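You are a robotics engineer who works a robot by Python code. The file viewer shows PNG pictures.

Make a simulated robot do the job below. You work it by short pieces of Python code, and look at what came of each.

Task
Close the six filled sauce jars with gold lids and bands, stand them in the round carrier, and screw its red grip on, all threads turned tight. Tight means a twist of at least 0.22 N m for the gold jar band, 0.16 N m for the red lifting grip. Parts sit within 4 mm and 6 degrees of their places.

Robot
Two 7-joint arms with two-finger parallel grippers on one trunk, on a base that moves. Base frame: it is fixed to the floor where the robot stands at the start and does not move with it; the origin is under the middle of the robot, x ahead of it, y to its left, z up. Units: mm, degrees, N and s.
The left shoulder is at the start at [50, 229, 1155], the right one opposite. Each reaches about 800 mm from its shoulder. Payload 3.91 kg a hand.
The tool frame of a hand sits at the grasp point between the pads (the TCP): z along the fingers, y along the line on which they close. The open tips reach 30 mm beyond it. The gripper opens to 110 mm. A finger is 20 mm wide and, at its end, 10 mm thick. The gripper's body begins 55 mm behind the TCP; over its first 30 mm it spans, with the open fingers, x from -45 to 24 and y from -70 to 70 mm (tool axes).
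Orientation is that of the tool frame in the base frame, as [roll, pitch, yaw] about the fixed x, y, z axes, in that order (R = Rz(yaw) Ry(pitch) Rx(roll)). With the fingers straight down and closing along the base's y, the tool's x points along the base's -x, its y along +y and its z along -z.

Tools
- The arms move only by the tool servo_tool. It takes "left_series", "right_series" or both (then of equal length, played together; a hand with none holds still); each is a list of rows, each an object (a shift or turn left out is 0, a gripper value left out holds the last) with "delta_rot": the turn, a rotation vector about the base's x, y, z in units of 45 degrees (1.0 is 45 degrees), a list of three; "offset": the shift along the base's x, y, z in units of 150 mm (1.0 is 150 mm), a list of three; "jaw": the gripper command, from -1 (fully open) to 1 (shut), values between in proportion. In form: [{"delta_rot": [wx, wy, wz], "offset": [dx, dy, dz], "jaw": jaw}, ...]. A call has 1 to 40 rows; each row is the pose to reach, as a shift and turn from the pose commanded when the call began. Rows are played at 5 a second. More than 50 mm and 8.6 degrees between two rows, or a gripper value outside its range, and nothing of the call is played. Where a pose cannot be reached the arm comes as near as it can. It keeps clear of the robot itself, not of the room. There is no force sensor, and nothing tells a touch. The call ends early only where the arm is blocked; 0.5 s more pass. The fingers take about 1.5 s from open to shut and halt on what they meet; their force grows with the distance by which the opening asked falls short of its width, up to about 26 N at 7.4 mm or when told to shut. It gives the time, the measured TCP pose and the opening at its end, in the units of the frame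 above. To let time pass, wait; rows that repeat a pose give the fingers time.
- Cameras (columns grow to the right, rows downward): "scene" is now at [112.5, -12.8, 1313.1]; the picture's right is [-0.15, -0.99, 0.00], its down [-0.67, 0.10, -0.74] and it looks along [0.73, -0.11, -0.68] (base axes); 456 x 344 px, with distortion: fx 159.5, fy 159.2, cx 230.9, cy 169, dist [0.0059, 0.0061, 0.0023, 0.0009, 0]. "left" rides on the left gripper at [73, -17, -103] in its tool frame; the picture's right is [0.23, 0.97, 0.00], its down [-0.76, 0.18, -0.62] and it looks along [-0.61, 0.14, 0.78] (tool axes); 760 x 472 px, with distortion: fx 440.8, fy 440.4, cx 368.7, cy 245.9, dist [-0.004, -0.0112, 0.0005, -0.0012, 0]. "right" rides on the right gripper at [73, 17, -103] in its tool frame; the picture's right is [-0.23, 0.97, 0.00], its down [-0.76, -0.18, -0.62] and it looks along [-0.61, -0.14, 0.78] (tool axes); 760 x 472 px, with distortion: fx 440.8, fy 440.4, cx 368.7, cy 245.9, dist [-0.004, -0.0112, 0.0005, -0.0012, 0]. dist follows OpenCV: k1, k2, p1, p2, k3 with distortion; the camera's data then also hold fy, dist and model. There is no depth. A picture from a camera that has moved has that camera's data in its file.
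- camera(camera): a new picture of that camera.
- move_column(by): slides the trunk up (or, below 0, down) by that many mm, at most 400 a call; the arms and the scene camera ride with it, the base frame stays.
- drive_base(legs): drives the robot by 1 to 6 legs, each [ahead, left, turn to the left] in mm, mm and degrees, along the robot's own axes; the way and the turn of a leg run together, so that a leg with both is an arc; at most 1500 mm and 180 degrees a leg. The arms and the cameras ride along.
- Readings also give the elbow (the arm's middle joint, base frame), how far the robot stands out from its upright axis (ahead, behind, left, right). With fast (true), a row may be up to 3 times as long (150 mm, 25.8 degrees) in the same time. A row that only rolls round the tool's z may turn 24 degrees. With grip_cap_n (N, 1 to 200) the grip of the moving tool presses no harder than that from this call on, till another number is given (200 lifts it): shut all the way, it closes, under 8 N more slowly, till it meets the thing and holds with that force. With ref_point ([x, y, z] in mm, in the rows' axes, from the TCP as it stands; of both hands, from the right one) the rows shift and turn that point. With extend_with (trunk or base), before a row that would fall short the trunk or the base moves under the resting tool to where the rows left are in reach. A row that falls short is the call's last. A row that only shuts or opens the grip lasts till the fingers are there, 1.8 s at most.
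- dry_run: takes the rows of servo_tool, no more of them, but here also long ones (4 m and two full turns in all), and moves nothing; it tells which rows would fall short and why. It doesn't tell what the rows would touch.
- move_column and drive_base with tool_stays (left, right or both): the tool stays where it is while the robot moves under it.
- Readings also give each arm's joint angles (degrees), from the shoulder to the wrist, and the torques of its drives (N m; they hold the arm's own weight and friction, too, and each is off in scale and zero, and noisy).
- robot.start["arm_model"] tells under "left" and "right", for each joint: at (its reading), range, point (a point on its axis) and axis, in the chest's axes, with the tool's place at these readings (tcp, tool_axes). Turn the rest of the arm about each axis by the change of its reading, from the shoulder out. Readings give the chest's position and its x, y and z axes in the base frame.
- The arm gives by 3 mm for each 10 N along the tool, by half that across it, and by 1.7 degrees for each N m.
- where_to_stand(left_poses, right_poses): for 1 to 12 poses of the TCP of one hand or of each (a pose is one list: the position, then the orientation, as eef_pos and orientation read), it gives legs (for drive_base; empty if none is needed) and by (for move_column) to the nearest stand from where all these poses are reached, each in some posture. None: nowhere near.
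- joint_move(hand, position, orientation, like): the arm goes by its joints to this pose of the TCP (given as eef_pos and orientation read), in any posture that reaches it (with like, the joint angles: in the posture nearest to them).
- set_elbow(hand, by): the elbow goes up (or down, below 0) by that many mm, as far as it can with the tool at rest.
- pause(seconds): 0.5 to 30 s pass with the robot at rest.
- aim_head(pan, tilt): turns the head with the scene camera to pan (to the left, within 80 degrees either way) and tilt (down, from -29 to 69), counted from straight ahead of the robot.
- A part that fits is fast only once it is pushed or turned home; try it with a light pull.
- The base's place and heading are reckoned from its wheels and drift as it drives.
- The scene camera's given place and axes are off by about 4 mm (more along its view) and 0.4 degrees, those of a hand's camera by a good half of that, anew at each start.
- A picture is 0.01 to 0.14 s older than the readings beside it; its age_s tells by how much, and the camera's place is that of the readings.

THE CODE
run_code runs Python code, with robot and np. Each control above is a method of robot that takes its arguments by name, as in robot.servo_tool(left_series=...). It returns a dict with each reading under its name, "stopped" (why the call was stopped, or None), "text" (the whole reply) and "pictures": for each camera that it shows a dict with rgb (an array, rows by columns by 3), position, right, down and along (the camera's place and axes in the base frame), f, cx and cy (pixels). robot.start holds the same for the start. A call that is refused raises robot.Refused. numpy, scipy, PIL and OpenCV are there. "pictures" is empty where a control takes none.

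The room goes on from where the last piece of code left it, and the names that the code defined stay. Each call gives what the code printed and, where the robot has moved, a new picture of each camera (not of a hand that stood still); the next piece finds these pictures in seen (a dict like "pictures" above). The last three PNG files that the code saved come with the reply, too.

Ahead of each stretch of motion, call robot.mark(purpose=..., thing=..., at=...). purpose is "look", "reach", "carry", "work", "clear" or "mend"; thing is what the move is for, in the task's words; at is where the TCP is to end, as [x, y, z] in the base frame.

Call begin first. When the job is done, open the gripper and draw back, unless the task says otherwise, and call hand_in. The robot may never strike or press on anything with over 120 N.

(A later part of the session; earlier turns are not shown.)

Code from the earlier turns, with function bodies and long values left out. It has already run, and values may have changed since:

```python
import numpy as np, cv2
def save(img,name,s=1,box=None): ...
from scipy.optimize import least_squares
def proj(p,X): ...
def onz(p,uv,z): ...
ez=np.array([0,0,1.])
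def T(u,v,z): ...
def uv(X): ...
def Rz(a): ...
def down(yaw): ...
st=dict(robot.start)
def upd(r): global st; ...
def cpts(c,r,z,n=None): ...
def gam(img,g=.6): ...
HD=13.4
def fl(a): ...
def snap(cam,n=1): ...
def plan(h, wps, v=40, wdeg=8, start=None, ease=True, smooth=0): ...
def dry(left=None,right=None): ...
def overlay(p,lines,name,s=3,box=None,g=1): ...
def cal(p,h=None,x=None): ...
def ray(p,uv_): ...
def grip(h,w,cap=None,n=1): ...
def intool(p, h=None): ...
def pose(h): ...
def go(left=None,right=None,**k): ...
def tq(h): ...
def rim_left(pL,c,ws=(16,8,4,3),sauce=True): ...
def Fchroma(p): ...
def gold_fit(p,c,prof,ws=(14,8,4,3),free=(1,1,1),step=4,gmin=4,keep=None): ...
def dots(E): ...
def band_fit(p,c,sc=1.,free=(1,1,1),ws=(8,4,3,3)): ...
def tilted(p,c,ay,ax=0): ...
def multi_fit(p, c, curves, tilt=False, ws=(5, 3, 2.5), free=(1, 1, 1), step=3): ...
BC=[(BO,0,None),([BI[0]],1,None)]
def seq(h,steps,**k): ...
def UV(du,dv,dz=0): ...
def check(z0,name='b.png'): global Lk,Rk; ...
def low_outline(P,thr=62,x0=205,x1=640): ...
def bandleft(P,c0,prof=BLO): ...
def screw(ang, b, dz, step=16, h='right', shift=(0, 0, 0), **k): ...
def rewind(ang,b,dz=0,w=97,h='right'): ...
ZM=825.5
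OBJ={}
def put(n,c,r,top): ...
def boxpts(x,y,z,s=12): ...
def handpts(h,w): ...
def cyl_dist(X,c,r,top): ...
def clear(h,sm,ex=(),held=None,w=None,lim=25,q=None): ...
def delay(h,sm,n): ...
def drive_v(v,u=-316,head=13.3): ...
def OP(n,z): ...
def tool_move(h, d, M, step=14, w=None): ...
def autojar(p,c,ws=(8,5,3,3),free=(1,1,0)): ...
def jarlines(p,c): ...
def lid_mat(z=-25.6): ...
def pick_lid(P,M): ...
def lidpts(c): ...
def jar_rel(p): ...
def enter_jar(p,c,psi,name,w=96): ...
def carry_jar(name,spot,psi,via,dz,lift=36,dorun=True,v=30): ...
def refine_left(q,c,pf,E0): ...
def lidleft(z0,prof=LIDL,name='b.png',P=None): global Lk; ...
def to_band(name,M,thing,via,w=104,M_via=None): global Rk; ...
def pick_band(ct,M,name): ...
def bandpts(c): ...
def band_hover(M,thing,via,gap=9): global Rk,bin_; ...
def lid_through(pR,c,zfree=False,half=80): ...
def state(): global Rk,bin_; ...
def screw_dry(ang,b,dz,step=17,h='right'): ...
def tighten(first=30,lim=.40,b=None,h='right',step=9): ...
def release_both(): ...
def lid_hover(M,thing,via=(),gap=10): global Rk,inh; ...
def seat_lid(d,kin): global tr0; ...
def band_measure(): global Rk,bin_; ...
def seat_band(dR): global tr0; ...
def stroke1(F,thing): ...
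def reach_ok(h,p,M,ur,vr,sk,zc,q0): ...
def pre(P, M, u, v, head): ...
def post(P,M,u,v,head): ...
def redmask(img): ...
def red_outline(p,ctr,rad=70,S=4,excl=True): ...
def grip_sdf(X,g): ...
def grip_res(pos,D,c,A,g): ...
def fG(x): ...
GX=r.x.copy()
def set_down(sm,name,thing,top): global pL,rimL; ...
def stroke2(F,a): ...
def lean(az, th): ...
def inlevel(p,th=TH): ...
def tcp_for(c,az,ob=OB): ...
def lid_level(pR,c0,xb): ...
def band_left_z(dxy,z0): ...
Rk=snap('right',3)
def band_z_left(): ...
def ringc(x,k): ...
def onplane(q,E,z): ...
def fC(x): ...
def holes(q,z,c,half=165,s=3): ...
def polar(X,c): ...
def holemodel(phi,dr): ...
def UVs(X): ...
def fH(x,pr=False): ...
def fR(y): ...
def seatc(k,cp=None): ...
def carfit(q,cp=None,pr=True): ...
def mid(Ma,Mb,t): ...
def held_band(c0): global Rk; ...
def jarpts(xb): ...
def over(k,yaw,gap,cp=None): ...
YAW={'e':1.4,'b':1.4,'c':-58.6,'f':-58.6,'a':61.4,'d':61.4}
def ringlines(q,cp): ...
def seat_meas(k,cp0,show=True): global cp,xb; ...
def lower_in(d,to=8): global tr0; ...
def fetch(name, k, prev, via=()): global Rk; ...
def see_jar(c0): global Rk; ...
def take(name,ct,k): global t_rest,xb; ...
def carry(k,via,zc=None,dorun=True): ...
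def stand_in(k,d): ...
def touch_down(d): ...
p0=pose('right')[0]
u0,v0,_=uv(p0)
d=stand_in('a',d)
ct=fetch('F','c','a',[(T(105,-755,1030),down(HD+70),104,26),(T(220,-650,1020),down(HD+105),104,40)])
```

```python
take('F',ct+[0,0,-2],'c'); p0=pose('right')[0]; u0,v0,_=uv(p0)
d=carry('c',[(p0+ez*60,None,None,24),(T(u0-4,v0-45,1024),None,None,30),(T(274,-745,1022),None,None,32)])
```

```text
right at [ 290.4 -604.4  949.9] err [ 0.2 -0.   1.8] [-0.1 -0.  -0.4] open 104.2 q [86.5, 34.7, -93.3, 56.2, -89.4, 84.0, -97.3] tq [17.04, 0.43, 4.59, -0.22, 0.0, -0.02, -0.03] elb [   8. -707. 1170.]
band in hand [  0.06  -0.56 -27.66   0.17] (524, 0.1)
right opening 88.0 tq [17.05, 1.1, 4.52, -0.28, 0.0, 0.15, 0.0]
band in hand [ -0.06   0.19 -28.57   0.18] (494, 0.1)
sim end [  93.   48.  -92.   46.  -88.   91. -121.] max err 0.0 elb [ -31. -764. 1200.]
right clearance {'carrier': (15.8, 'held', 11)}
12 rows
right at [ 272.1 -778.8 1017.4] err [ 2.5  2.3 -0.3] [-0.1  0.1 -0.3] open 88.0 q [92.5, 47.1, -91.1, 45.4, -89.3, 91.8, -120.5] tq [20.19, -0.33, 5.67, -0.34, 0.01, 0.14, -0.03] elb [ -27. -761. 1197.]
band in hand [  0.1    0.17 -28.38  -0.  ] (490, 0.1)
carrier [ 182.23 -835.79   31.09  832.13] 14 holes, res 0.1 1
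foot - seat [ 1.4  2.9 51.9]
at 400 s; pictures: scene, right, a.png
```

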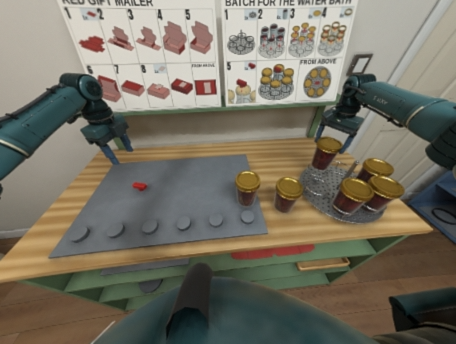

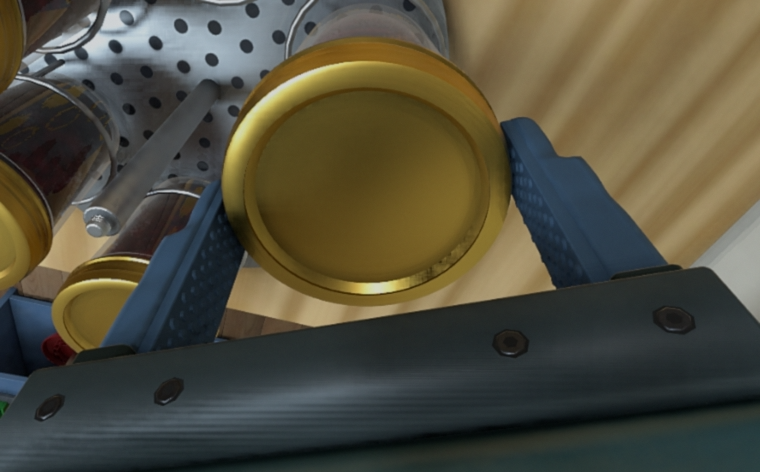

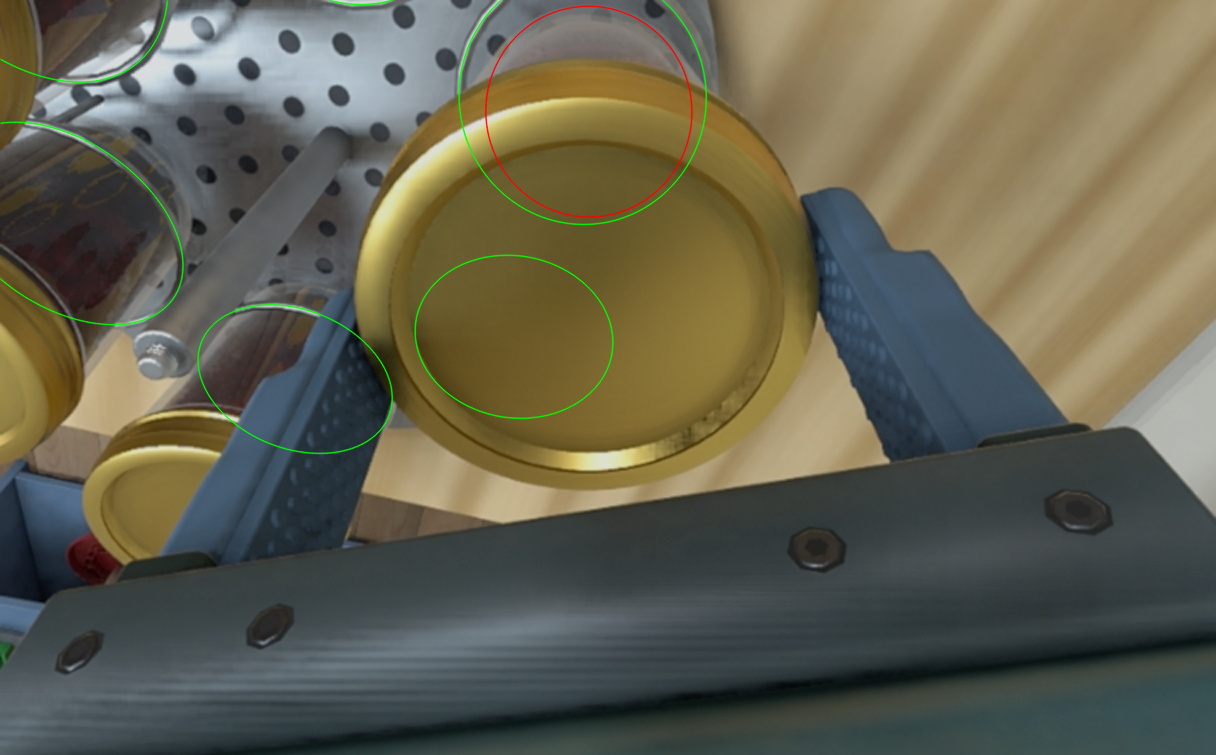

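```python
PC0=Rk; d=stand_in('c',d)
```

```text
right at [ 269.2 -782.6  971.5] eul [-179.9   -0.1  134.5] open 88.0 tq [19.37, 0.51, 5.61, -0.4, 0.08, 0.07, -0.05]
F [-0.2  0.1  1.2]
band in hand [  0.1    0.19 -28.39   0.01] (487, 0.08)
carrier [ 181.81 -835.48   30.85  831.59] 16 holes, res 0.13 0
foot - seat [-1.9 -0.6  6.5]
right at [ 269.5 -783.3  963.1] eul [179.8  -0.1 134.9] open 88.0 tq [17.0, 0.92, 5.02, 0.1, 0.23, -0.39, -0.07]
F [-2.2 -0.3  5.1]
band in hand [  0.15   0.21 -28.31  -0.06] (480, 0.08)
carrier [ 180.32 -837.11   30.84  830.85] 19 holes, res 0.1 0
foot - seat [-0.3 -0.2 -2.1]
at 403 s; pictures: scene, right, a.png
```

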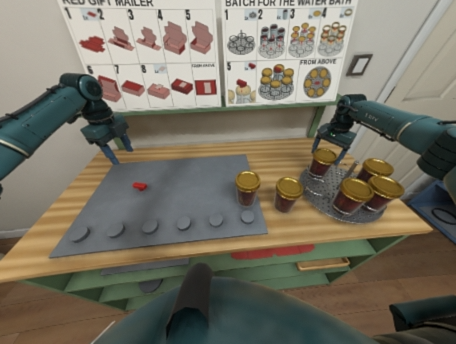

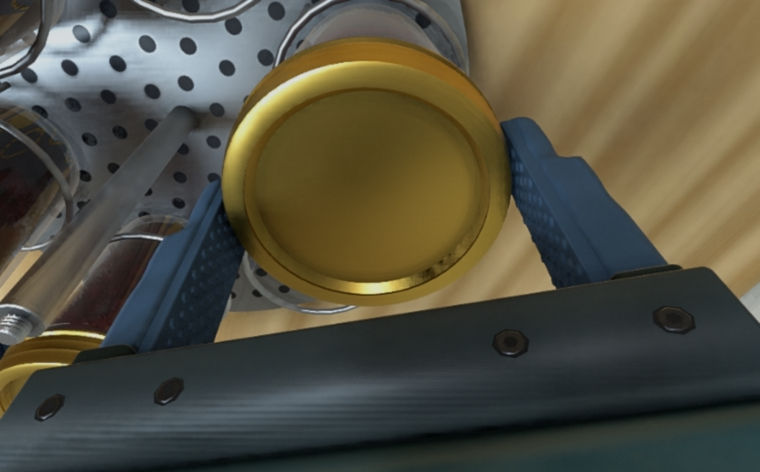

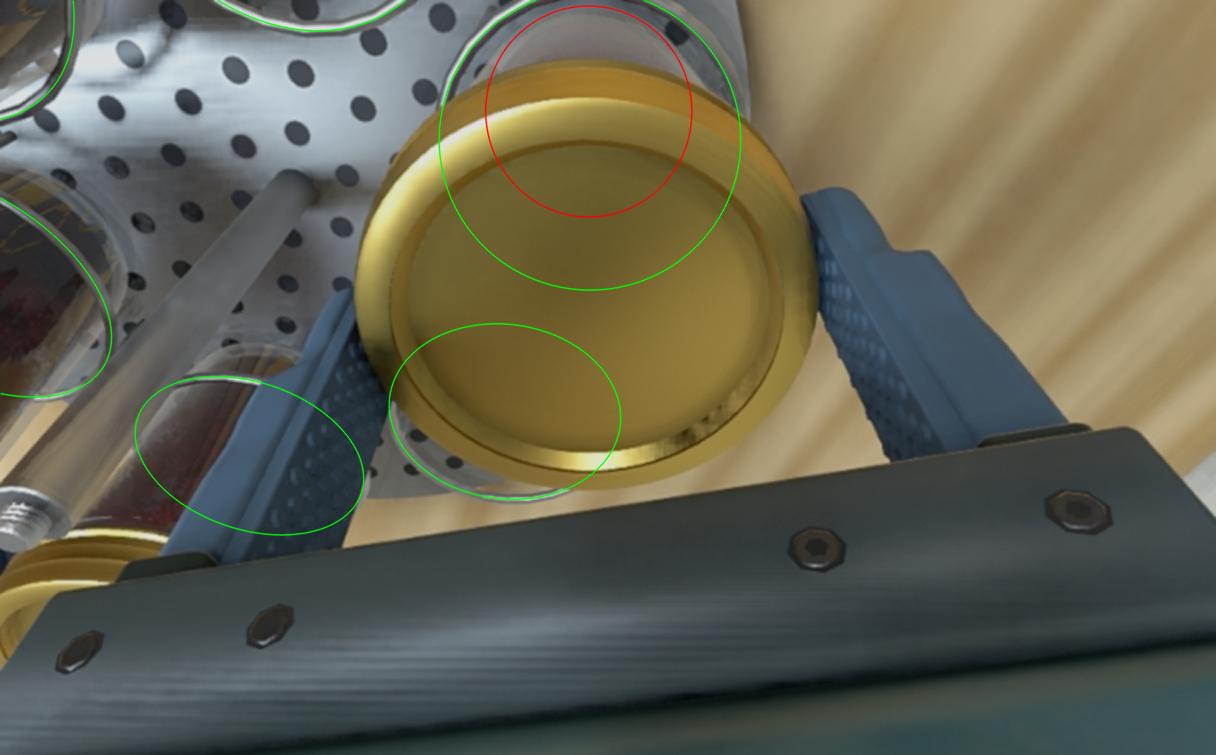

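```python
CP=np.array([180.5,-835,31.0,830.8])
ct=fetch('D','b','c',[(T(262,-745,1028),down(HD+130),104,26),(T(195,-520,1022),down(HD+172),104,42)])
```

```text
sim end [  91.   33.  -90.   94.  -89.   90. -118.] max err 0.0 elb [  14. -698. 1195.]
right clearance {'post': (28.0, 'hand', 0), 'ring c': (4.9, 'hand', 1), 'D': (26.0, 'hand', 13)}
right opening 100.0 tq [15.44, 1.49, 3.98, -0.05, 0.02, 0.01, -0.01]
right at [ 169.6 -439.2 1006.9] err [ 0.9  1.1 -1.1] [-0.2 -0.1 -0. ] open 104.1 q [91.5, 32.5, -91.2, 93.4, -88.9, 89.8, -118.2] tq [14.97, 0.81, 5.94, -0.45, 0.04, -0.01, -0.02] elb [  14. -696. 1198.]
band in tool [ -2.21   2.79 -75.14   0.  ] (426, 0.1) at [ 172.7 -441.4  932.3]
at 407 s; pictures: scene, right, a.png
```

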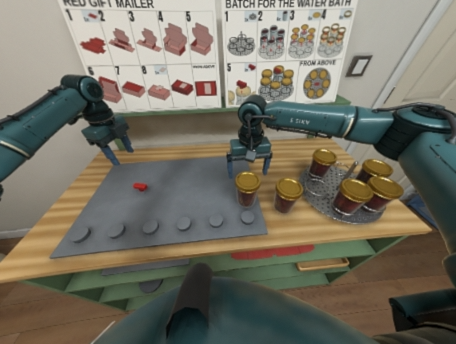

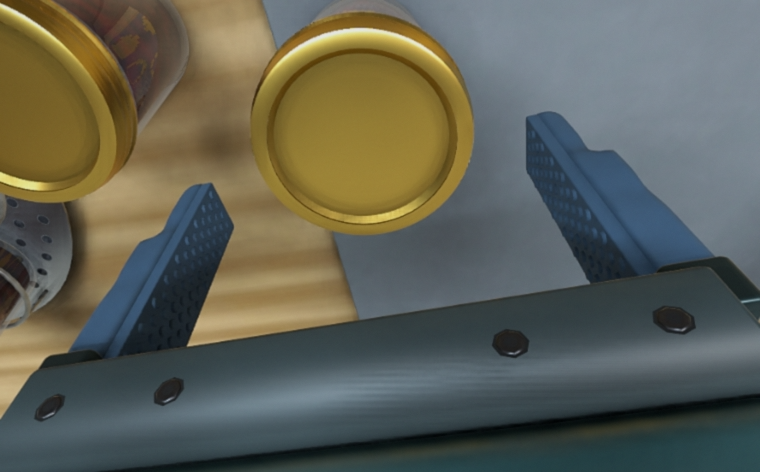

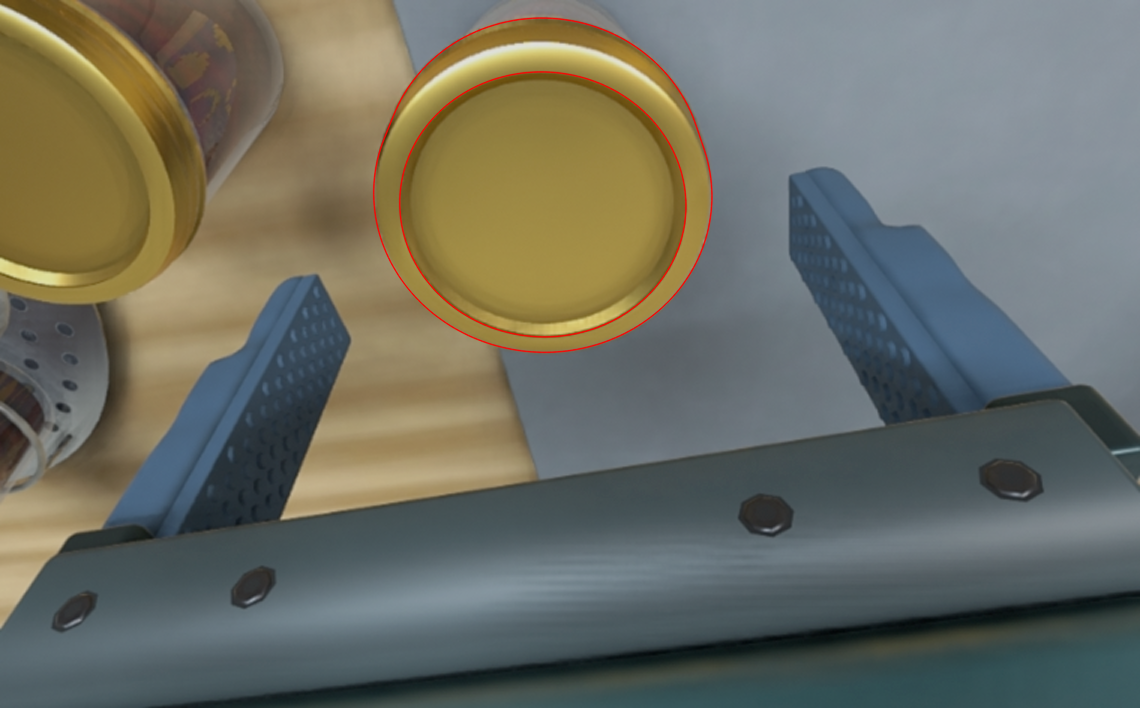

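```python
p=cal(Rk); x,e,_=multi_fit(p,OP('C',922.5),BC,False,ws=(16,8,4,2.5),free=(1,1,0)); print('C',uv(x[:3]),e,uv(OP('C',0)))
if e[1]<.4: put('C',x,45,943)
take('D',ct,'b'); p0=pose('right')[0]; u0,v0,_=uv(p0)
d=carry('b',[(p0+ez*40,None,None,20),(T(235,-495,1022),None,None,32),(T(258,-585,1024),None,None,34),(T(198,-680,1022),None,None,30)])
```

```text
C [ 133.83 -578.09  922.5 ] (201, 0.16) [ 131.   -579.01    0.  ]
right at [ 170.8 -441.1  962.6] err [-1.3  0.7  2.3] [ 0.4  0.  -0.1] open 104.1 q [87.0, 33.0, -93.2, 92.9, -92.7, 85.0, -118.9] tq [14.62, 0.98, 5.65, 0.48, -0.05, -0.06, 0.0] elb [  16. -695. 1176.]
band in hand [ -0.92  -0.33 -29.25  -0.14] (518, 0.09)
right opening 87.8 tq [14.63, 1.84, 5.4, 0.03, -0.15, 0.51, -0.01]
band in hand [ -1.     0.19 -29.06  -0.17] (470, 0.09)
sim end [  93.   66.  -91.   86.  -89.   92. -159.] max err 0.0 elb [-107. -826. 1198.]
right clearance {'peg5': (21.6, 'held', 0), 'C': (25.9, 'held', 11), 'carrier': (15.8, 'held', 16), 'ring c': (18.9, 'held', 16), 'ring a': (20.9, 'held', 16)}
17 rows
right at [ 178.6 -733.4 1018.9] err [ 1.4 -1.9  0.7] [-0.1  0.4 -0.1] open 87.8 q [92.2, 65.5, -89.9, 85.0, -89.2, 92.5, -159.6] tq [15.67, 0.48, 7.72, -0.17, 0.03, 0.09, 0.0] elb [-106. -827. 1198.]
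band in hand [ -1.03   0.22 -29.08  -0.15] (437, 0.12)
carrier [ 181.44 -835.38   30.93  829.5 ] 20 holes, res 0.12 0
foot - seat [-0.7 -2.8 53.7]
at 414 s; pictures: scene, right, a.png
```

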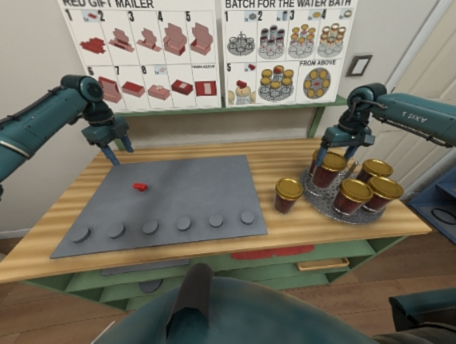

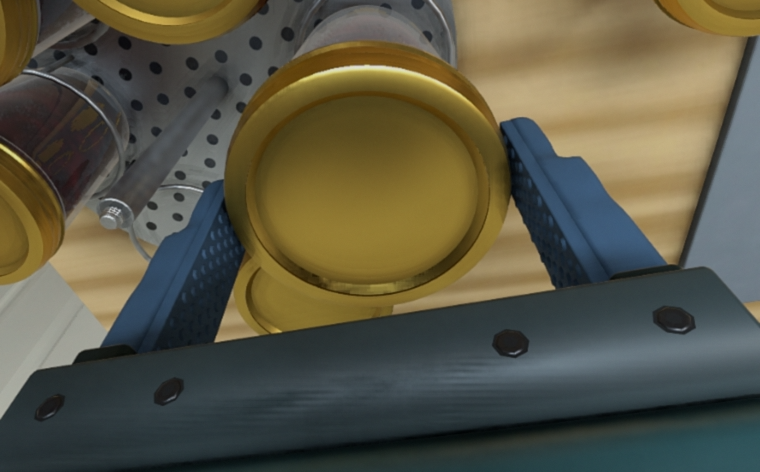

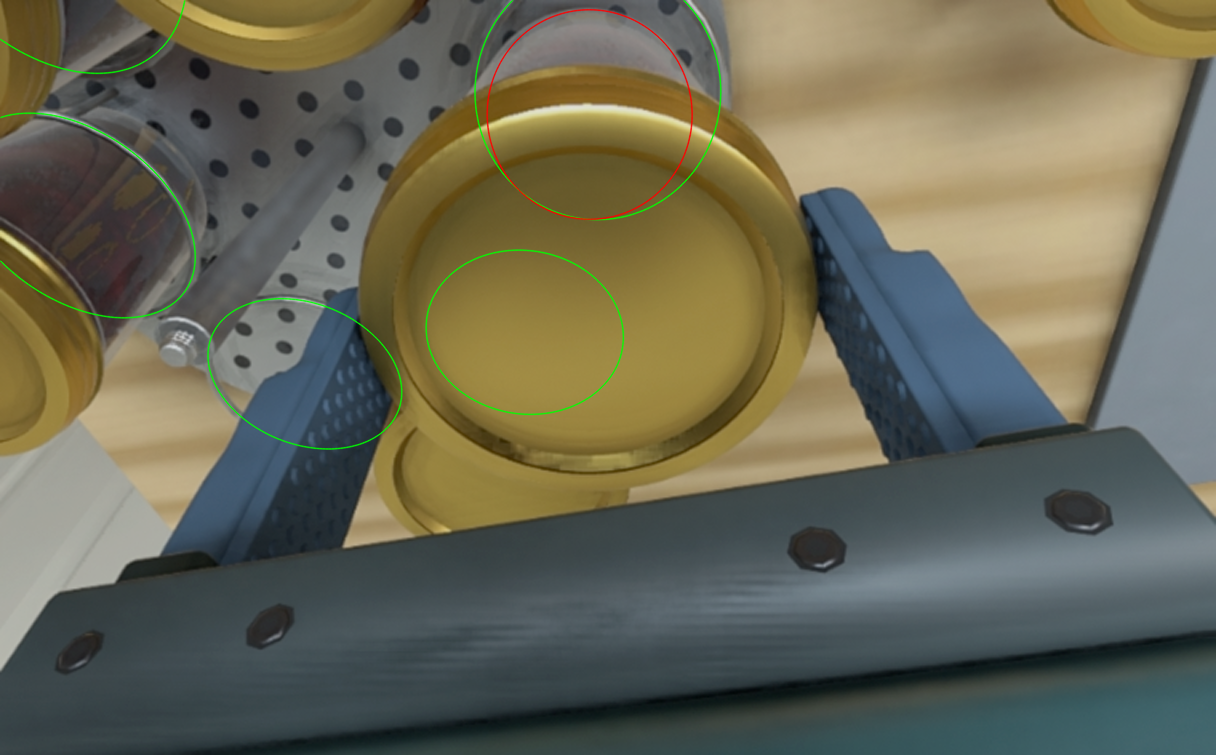

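```python
PB0=Rk; d=stand_in('b',d)
```

```text
right at [ 179.1 -730.1  969.9] eul [-180.    -0.4 -165.3] open 87.8 tq [15.32, 1.4, 7.72, 0.25, -0.03, 0.04, -0.03]
F [-0.1  0.2  0.3]
band in hand [ -1.06   0.22 -29.11  -0.12] (480, 0.12)
carrier [ 181.56 -833.66   31.01  831.27] 16 holes, res 0.12 0
foot - seat [-0.7  0.2  3.7]
right at [ 178.8 -730.5  962.7] eul [ 179.9   -0.2 -165.2] open 87.8 tq [12.75, 1.51, 6.48, -0.15, 0.06, -0.06, -0.04]
F [-0.4 -0.2  5. ]
band in hand [ -1.03   0.22 -29.1   -0.16] (479, 0.12)
carrier [ 180.18 -835.18   31.05  828.6 ] 14 holes, res 0.1 0
foot - seat [ 0.   0.6 -1.6]
at 416 s; pictures: scene, right, a.png
```

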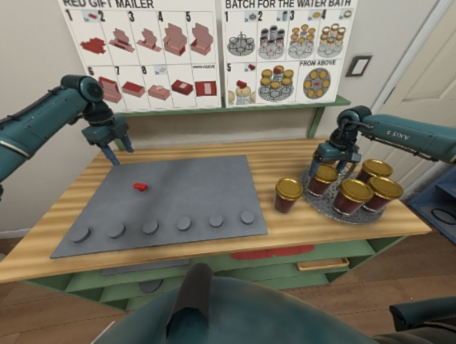

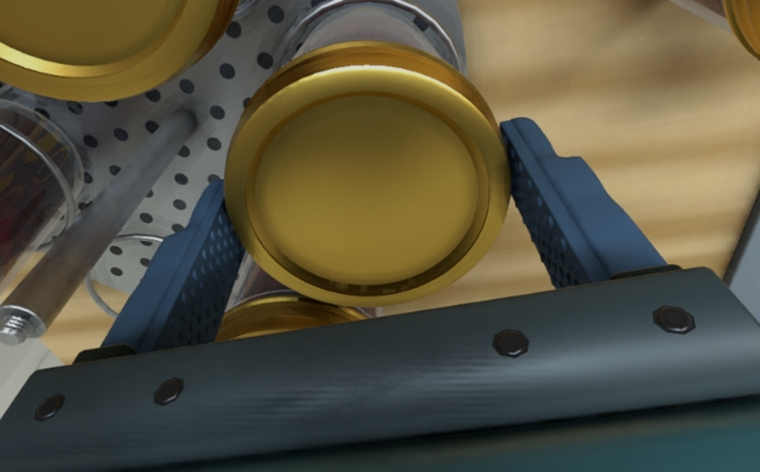

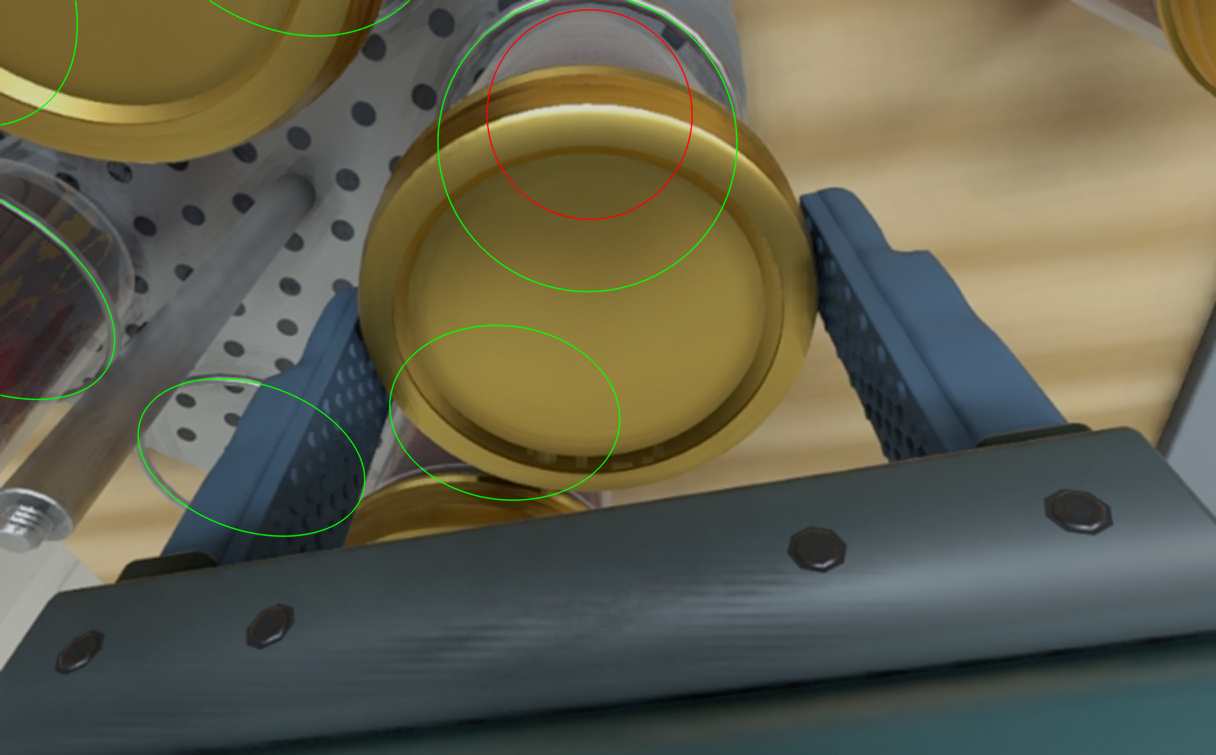

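```python
Lk=snap('left',4); q=cal(Lk); GG=GX[3:9].copy()
def grip_fit(q,c0,yaw,free=(1,1,0,1),g=None,rad=90,A0=None):
    g=GG if g is None else g; E=red_outline(q,proj(q,c0+ez*22),rad); E=E[(E[:,0]>3)&(E[:,0]<756)&(E[:,1]>3)]; D=ray(q,E); D/=np.linalg.norm(D,axis=1)[:,None]
    x=np.r_[c0,yaw]; fr=np.array(free,bool)
    def f(y): z=x.copy(); z[fr]=y; return grip_res(q['position'],D,z[:3],Rz(z[3]),g)
    for s in (2,.4): r=least_squares(f,x[fr],loss='cauchy',f_scale=s); x[fr]=r.x
    return x,(len(E),round(float(np.median(np.abs(r.fun))),2)),E
x,e,E=grip_fit(q,T(GX[0],GX[1],ZM),HD+GX[2]); print(uv(x[:3]),x[3]-HD,e); gc=x.copy()
MgL=down(gc[3]-90); pl,Ml=pose('left'); pgL=gc[:3]+ez*44
smL=plan('left',[(pgL+ez*55,MgL,76,30)],smooth=1); ext=plan('left',[(pgL,MgL,76,15)],start=smL[-1][:2])
clear('left',smL+ext,lim=40); dry(left=smL+ext)
p0,M0=pose('right'); YAW['d']=61.4; M=down(HD+61.4); put('ring b',p0,45,956)
smR=plan('right',[(p0+ez*48,None,100,18),(T(165,-680,1028),down(HD+150),104,26),(T(138,-595,1015),down(HD+80),104,36),(OP('C',998),M,104,30)],smooth=1.2,wdeg=8.3); clear('right',smR,w=100,lim=40); print(len(smL),len(smR)); dry(smL,smR);
```

```text
[282.12 -11.32 825.5 ] 70.33404781142525 (109, 0.21)
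sim end [  84.   32. -106.   58.   90.  -68. -169.] max err 33.1 elb [ -17.   61. 1157.]
left clearance {'grip': (3.7, 'hand', 17), 'bench': (14.0, 'hand', 19)}
left hand would fall short: row 13, 14, 15, 16, 17, 18, 19, 20 (row 13: joint 7 at its end (1 is at the shoulder); short by 9.0 mm and 7.0 degrees; another posture of the arm reaches the last pose; with extend_with the robot looks for a place from which the rows are in reach)
sim end [ 90.  57. -90. 107. -90.  89. -10.] max err 0.0 elb [ -69. -800. 1191.]
right clearance {'post': (28.4, 'hand', 0), 'ring a': (35.3, 'hand', 3), 'ring c': (34.7, 'hand', 0), 'ring b': (4.9, 'hand', 0), 'C': (26.0, 'hand', 18)}
14 19
left hand would fall short: row 13, 14, 15, 16, 17, 18, 19 (row 13: joint 7 at its end (1 is at the shoulder); short by 9.0 mm and 7.0 degrees; another posture of the arm reaches the last pose; with extend_with the robot looks for a place from which the rows are in reach)
at 416 s; pictures: scene
```

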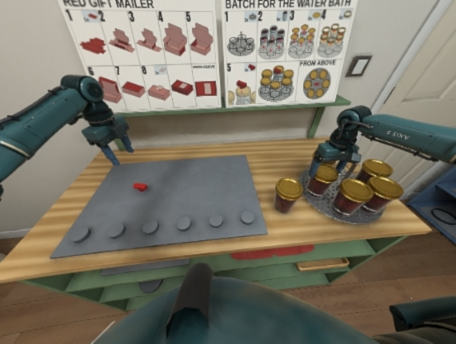

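```python
MgL=down(gc[3]+90)
smL=plan('left',[(pgL+ez*55,MgL,76,30)],smooth=1); ext=plan('left',[(pgL,MgL,76,15)],start=smL[-1][:2])
clear('left',smL+ext,lim=40); r=dry(left=smL+ext)
if 'every row is in reach' in r['text']:
    robot.mark(purpose='clear',thing='closed sauce jar',at=fl(p0+ez*60)); grip('right',100)
    robot.mark(purpose='reach',thing='closed sauce jar and red lifting grip',at=fl(OP('C',951)))
    go(delay('left',smL,len(smR)-len(smL)),smR); ct=see_jar(OP('C',922.5))
    Lk=snap('left',4); q=cal(Lk); x,e,E=grip_fit(q,gc[:3],gc[3]); print(uv(x[:3]),x[3]-HD,e); x,e,E=grip_fit(q,x[:3],x[3],free=(1,1,1,1)); print(uv(x[:3]),x[3]-HD,e); gc=x.copy()
```

```text
sim end [ 67.  25. -62.  41.  63. -86.  -9.] max err 0.0 elb [ -15.   25. 1089.]
left clearance {'grip': (3.7, 'hand', 16), 'bench': (14.0, 'hand', 18)}
every row is in reach
right opening 99.7 tq [12.19, 0.67, 5.4, -0.24, -0.01, 0.14, 0.0]
left at [281.8 -12.4 924.5] err [-0.1 -1.1  0. ] [-0.2 -0.1 -0.1] open 76.5 q [70.9, 27.3, -60.8, 47.3, 64.3, -92.6, -6.9] tq [15.26, 2.83, 5.47, 4.72, 0.09, -0.14, -0.08] elb [ -14.   39. 1110.]
right at [ 134.5 -577.6  995.5] err [ 0.5  0.7 -2.5] [ 0.3  0.3 -0.2] open 104.1 q [89.7, 57.4, -90.7, 106.3, -90.1, 88.9, -10.0] tq [12.34, -0.1, 5.48, -0.16, -0.12, 0.12, 0.05] elb [ -68. -799. 1190.]
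band in tool [ -2.48   1.81 -73.89   0.  ] (429, 0.11) at [ 131.1 -578.5  922.5]
[284.65 -11.53 825.5 ] 71.99909507372512 (236, 0.19)
[283.93 -11.45 827.22] 71.94494673612056 (236, 0.09)
at 421 s; pictures: scene, right, left, a.png
```

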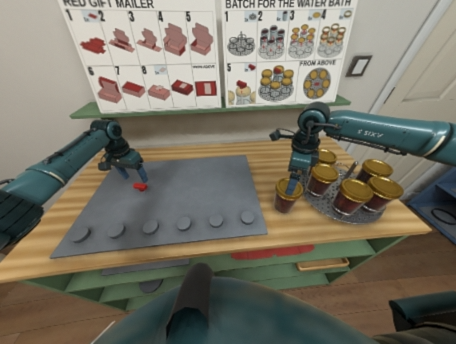

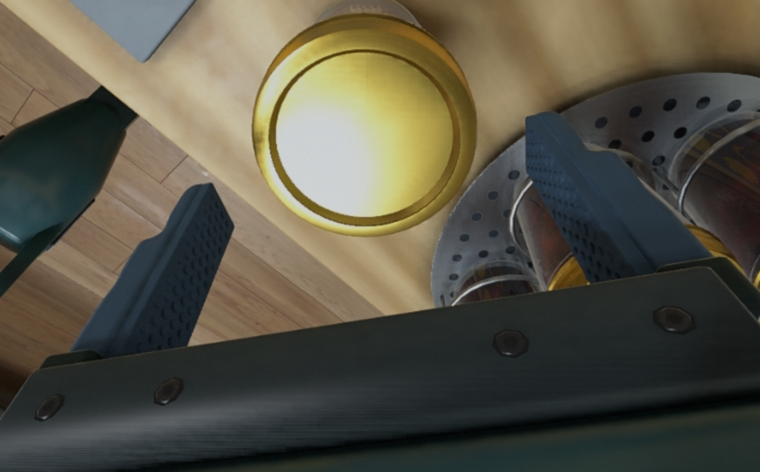

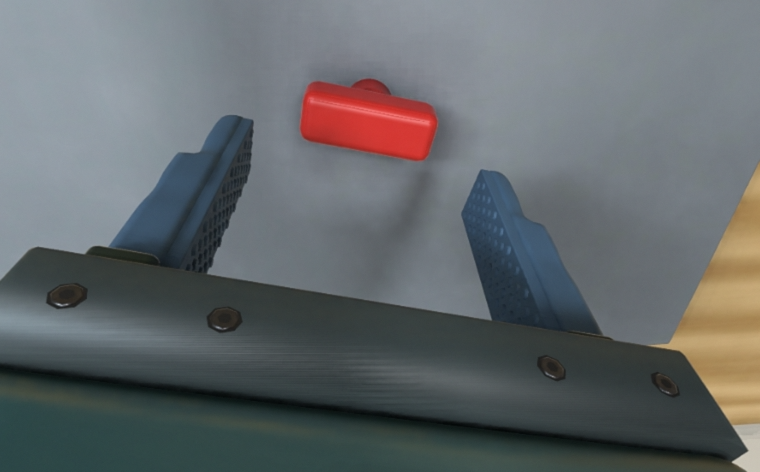

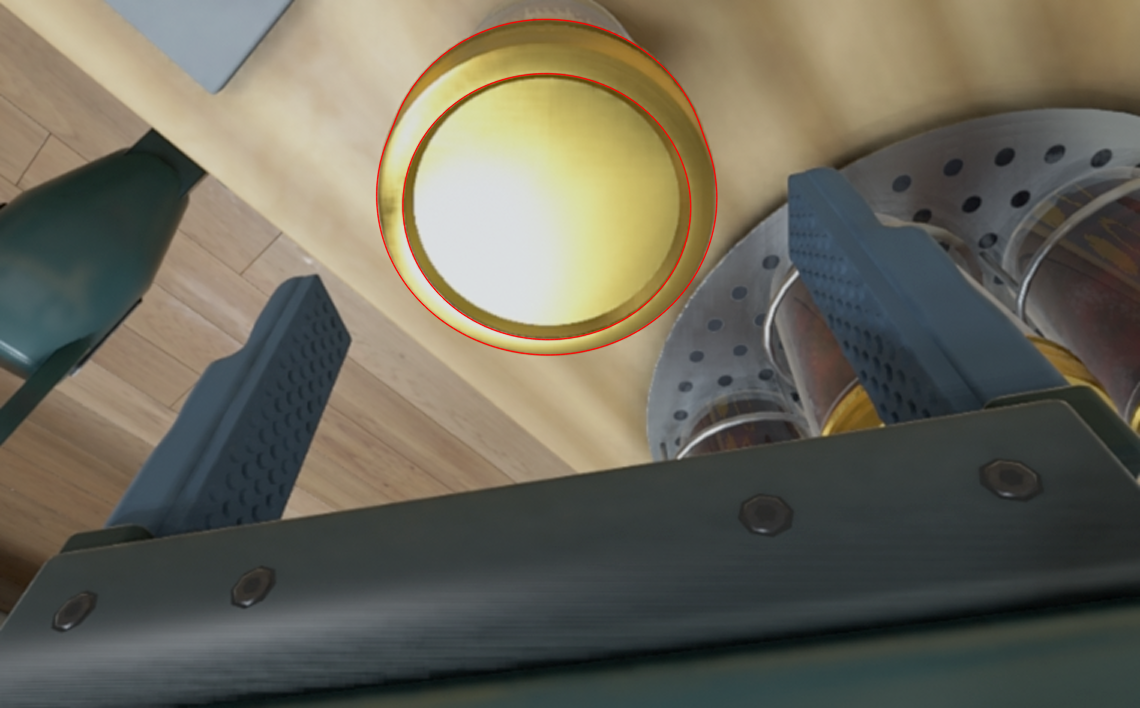

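```python
PG0=Lk; MgL=down(gc[3]+90); pl,Ml=pose('left'); dL=gc[:3]+ez*42.5-q['tcp_c']
smL=plan('left',[(pl+dL,MgL,72,16)],start=(pl,Ml)); smR=tool_move('right',ct-[0,0,-28.5],down(HD+61.4),step=14)
go(smL,smR); x=held_band([0,0,-28.5]); xb=x
Lk=snap('left',4); pT=intool(Lk); xg,e,E=grip_fit(pT,np.array([0,0,-42.5]),90,free=(1,1,1,1)); print('grip in tool',xg,e)
def griplines(q,x,g=None):
    L,W,H,Hs,rs,rr=GG if g is None else g; A=Rz(x[3]); out=[(proj(q,cpts(x[:3],rs,x[2])),(0,255,0))]
    for z in (Hs,Hs+H): out.append((proj(q,x[:3]+np.array([[a*L/2,b*W/2,z] for a,b in ((1,1),(1,-1),(-1,-1),(-1,1))])@A.T),(0,255,255)))
    return out
overlay(pT,griplines(pT,xg),'a.png',4,(220,40,520,260),.8)
```

```text
left at [281.8 -10.8 870. ] err [-1.3  0.5 -0.4] [ 0.3  0.  -0.2] open 72.6 q [67.2, 24.4, -61.2, 41.1, 62.2, -86.3, -8.1] tq [15.54, 2.46, 4.95, 4.42, 0.03, -0.09, 0.05] elb [ -12.   26. 1089.]
right at [ 131.1 -578.7  951.6] err [-0.3 -0.2  1.5] [ 0.1  0.1 -0.1] open 104.1 q [86.4, 57.3, -94.5, 106.2, -93.8, 83.3, -9.9] tq [11.97, 0.49, 5.68, 0.14, 0.0, -0.03, -0.04] elb [ -68. -801. 1180.]
band in hand [  0.14   0.42 -30.63   0.15] (526, 0.12)
grip in tool [  0.06  -0.4  -42.5   90.4 ] (310, 0.08)
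at 422 s; pictures: scene, right, left, a.png
```

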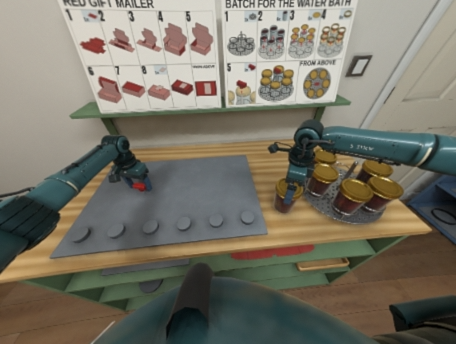

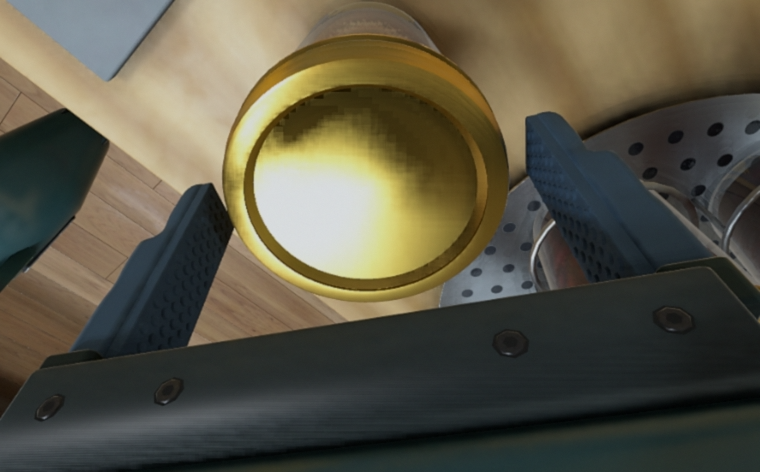

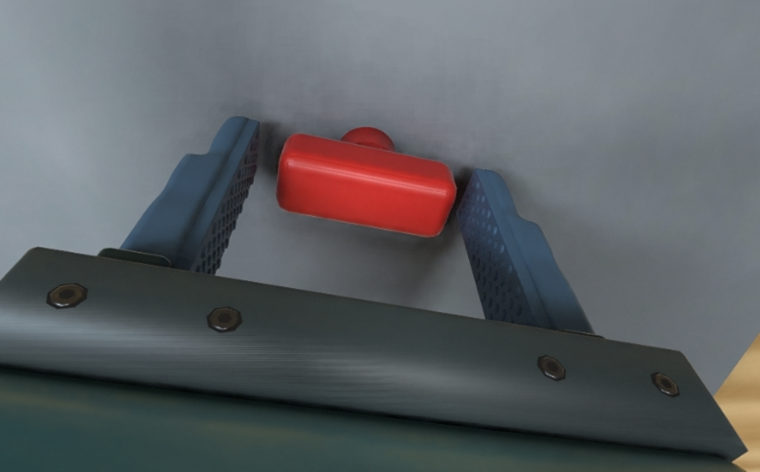

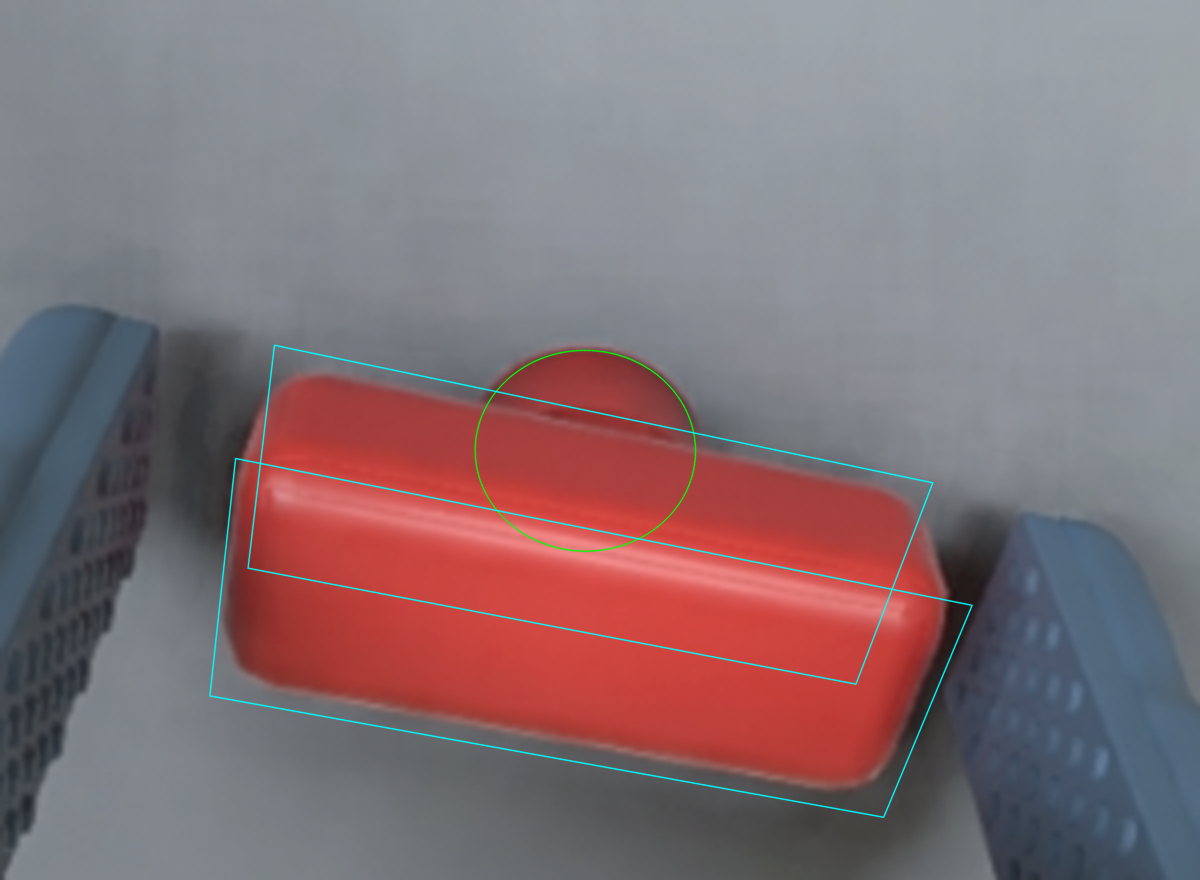

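```python
PG1=Lk
upd(robot.servo_tool(left_series=[{'jaw':1}],right_series=[{'jaw':1}],grip_cap_n=200)); print(st['left_opening'],st['right_opening'])
xb=held_band([xb[0],0,xb[2]]); OBJ.pop('C'); OBJ.pop('grip'); t_rest=tq('right')
Lk=snap('left',4); pT=intool(Lk); xg,e,E=grip_fit(pT,xg[:3],90,free=(1,1,1,1)); print('grip in tool',xg,e); PG2=Lk
S3=snap('scene',3); save(gam(S3['rgb'],.7),'a.png',3)
print({k:v for k,v in st.items() if 'stands' in k or 'out' in k})
for xy in ((455,165),(437,178),(412,208),(430,233),(455,240),(455,290),(395,305)):
    print(xy,[uv(onz(S3,np.array(xy,float),z)).round().tolist() for z in (0,400,750)])
```

```text
54.7 88.0
band in hand [  0.08   0.24 -30.58  -0.09] (507, 0.13)
grip in tool [  0.19  -0.12 -42.35  90.07] (242, 0.07)
{'stands out': [664.0, 295.0, 408.0, 543.0], "right joints allow a turn about the tool's z of": [180.0, -160.0], 'right hand out of reach, approached as far as the arm can': 'row 5 (row 5: joint 6, 7 at its end (1 is at the shoulder); short by 7.0 mm and 0.0 degrees)', "left joints allow a turn about the tool's z of": [160.0, -180.0]}
(455, 165) [[1029.0, -3299.0, 0.0], [663.0, -2422.0, 400.0], [341.0, -1654.0, 750.0]]
(437, 178) [[847.0, -2853.0, 0.0], [534.0, -2108.0, 400.0], [260.0, -1456.0, 750.0]]
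(412, 208) [[505.0, -2196.0, 0.0], [293.0, -1645.0, 400.0], [108.0, -1164.0, 750.0]]
(430, 233) [[266.0, -2106.0, 0.0], [125.0, -1582.0, 400.0], [2.0, -1124.0, 750.0]]
(455, 240) [[197.0, -2239.0, 0.0], [77.0, -1676.0, 400.0], [-28.0, -1183.0, 750.0]]
(455, 290) [[-95.0, -1857.0, 0.0], [-129.0, -1407.0, 400.0], [-158.0, -1013.0, 750.0]]
(395, 305) [[-136.0, -1401.0, 0.0], [-158.0, -1086.0, 400.0], [-177.0, -810.0, 750.0]]
at 424 s; pictures: scene, right, left, a.png
```

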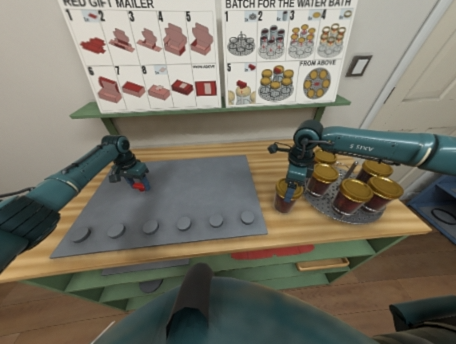

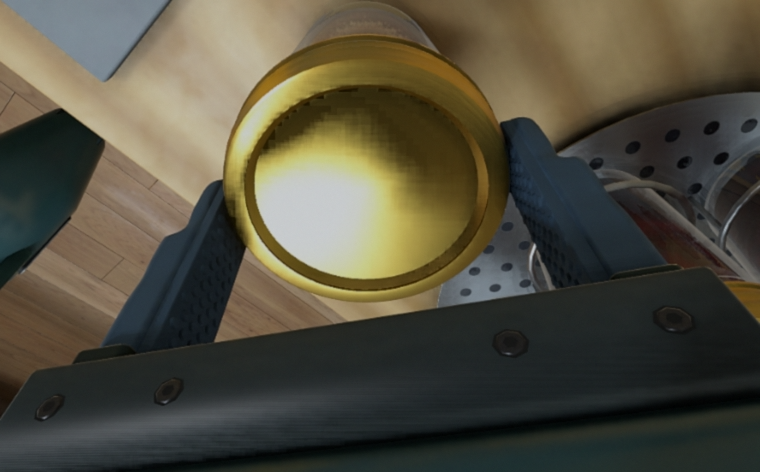

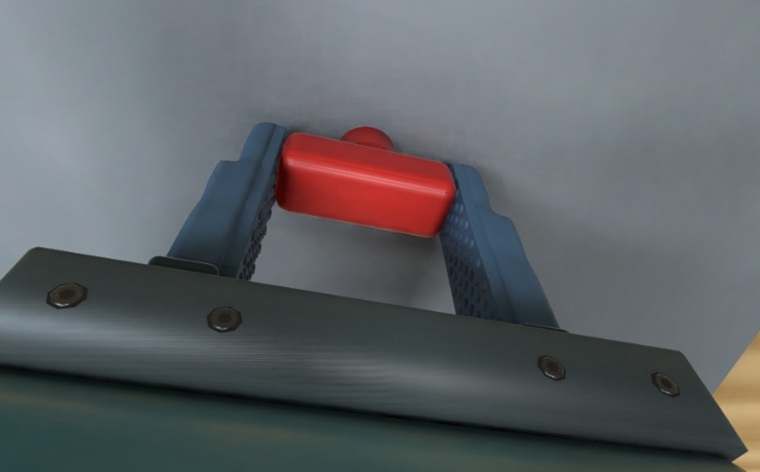

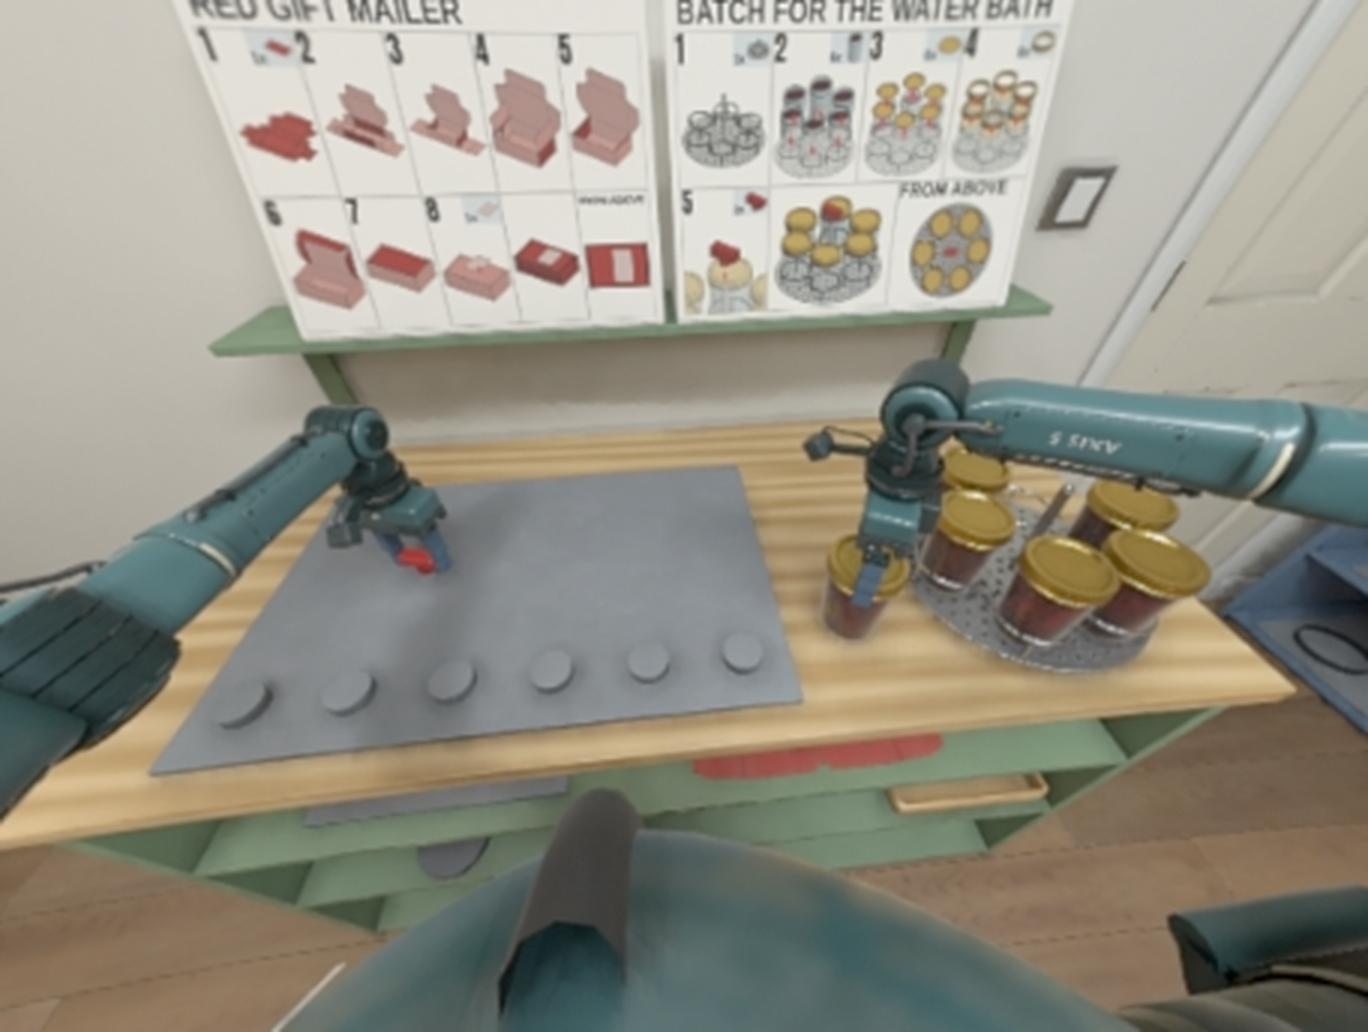

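```python
B7=(-317,-765,13.4); YG=-78
e,qq=reach_ok('left',T(CP[0],CP[1],1020),down(HD+YG),*B7[:2],0,1187,[85,0,-80,70,80,-95,150]); print(e,qq.round())
pr,Mr=pose('right'); pl,Ml=pose('left')
tR,MR=pre(over('d',61.4,150),down(HD+61.4),*B7); tL,ML=pre(T(205,-590,1060),down(HD+250),*B7); print(uv(tR),uv(tL))
smR=plan('right',[(pr+ez*8,None,None,5),(pr+ez*50,None,None,24),(tR-ez*25+(pr-tR)*[.25,.25,0],MR,None,36),(tR,MR,None,26)],smooth=1.2)
smL=plan('left',[(pl+ez*8,None,None,5),(pl+ez*50,None,None,24),(tL,ML,None,36)],smooth=1.2)
clear('right',smR,held=jarpts(xb),lim=40); clear('left',smL,lim=40); print(len(smR),len(smL)); dry(smL,smR)
x,y,h=st['robot x, y, heading']; b0=np.r_[uv([x,y,0])[:2],h]
sw=[post(tR,MR,*(b0+(np.array(B7)-b0)*t)) for t in np.linspace(0,1,30)]
print({n:round(min(cyl_dist(a+jarpts(xb)@b.T,*o).min() for a,b in sw),1) for n,o in OBJ.items() if 'peg' not in n})
```

```text
2.379990526967644e-05 [ 86.  -3. -79.  64.  81. -98. 168.]
[ 272.22 -426.65 1117.68] [ 193.69 -134.3  1060.  ]
sim end [101.  15. -88.  54. -84. 100. -22.] max err 0.0 elb [  38. -607. 1252.]
right clearance {}
sim end [  78.   30.  -60.   84.   76. -112.  118.] max err 0.0 elb [ -14.   54. 1142.]
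left clearance {'bench': (15.8, 'hand', 0)}
13 17
every row is in reach
{'post': np.float64(47.1), 'carrier': np.float64(113.8), 'ring e': np.float64(34.5), 'ring f': np.float64(104.1), 'ring a': np.float64(105.6), 'ring c': np.float64(24.8), 'ring b': np.float64(27.7)}
at 424 s; pictures: scene
```

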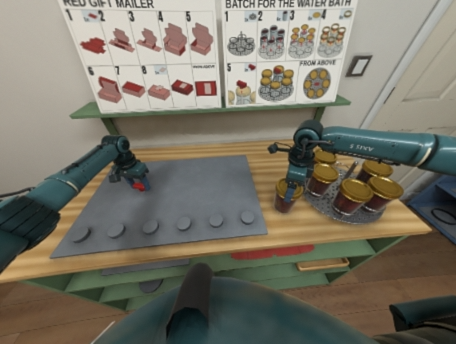

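```python
tL,ML=pre(T(205,-590,1042),down(HD+250),*B7)
smL=plan('left',[(pl+ez*8,None,None,5),(pl+ez*50,None,None,24),(tL,ML,None,36)],smooth=1.2)
robot.mark(purpose='carry',thing='closed sauce jar (red lifting grip rides in the left hand)',at=fl(over('d',61.4,0)))
go(smL,smR); xb=held_band(xb[:3])
if pose('right')[0][2]>1110 and abs(xb[2]+30.6)<2.5:
    drive_v(B7[1],u=B7[0],head=B7[2]); print(uv(pose('right')[0]),uv(pose('left')[0]))
    xb=held_band(xb[:3]); q=cal(Rk); cp=carfit(q,CP); overlay(q,ringlines(q,cp),'a.png',1.6,None,.8)
```

```text
left at [ 193.9 -134.8 1044.3] err [ 0.3 -0.5  2.3] [ 0.1 -0.1 -0.3] open 54.7 q [82.5, 33.6, -71.0, 85.2, 82.1, -104.0, 119.3] tq [14.24, 1.33, 7.39, 2.59, 0.06, -0.14, -0.06] elb [ -22.   64. 1168.]
right at [ 273.9 -427.4 1118.4] err [ 1.8 -0.3  0.7] [-0.1  0.1 -0. ] open 88.0 q [101.1, 15.1, -87.9, 53.5, -84.2, 100.4, -22.5] tq [22.17, 1.1, 6.2, -0.39, 0.06, 0.05, 0.01] elb [  38. -606. 1251.]
band in hand [  0.18   0.12 -30.36  -0.25] (502, 0.12)
base [-317.4 -757.3] 13.2 chest [313.3, -709.6, 1191.8]
[ 273.42 -882.66 1116.8 ] [ 205.93 -586.79 1044.49]
band in hand [  0.06   0.17 -30.63  -0.06] (501, 0.15)
carrier [ 181.21 -841.28   30.83  829.6 ] 12 holes, res 0.08 1
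at 444 s; pictures: scene, right, left, a.png
```

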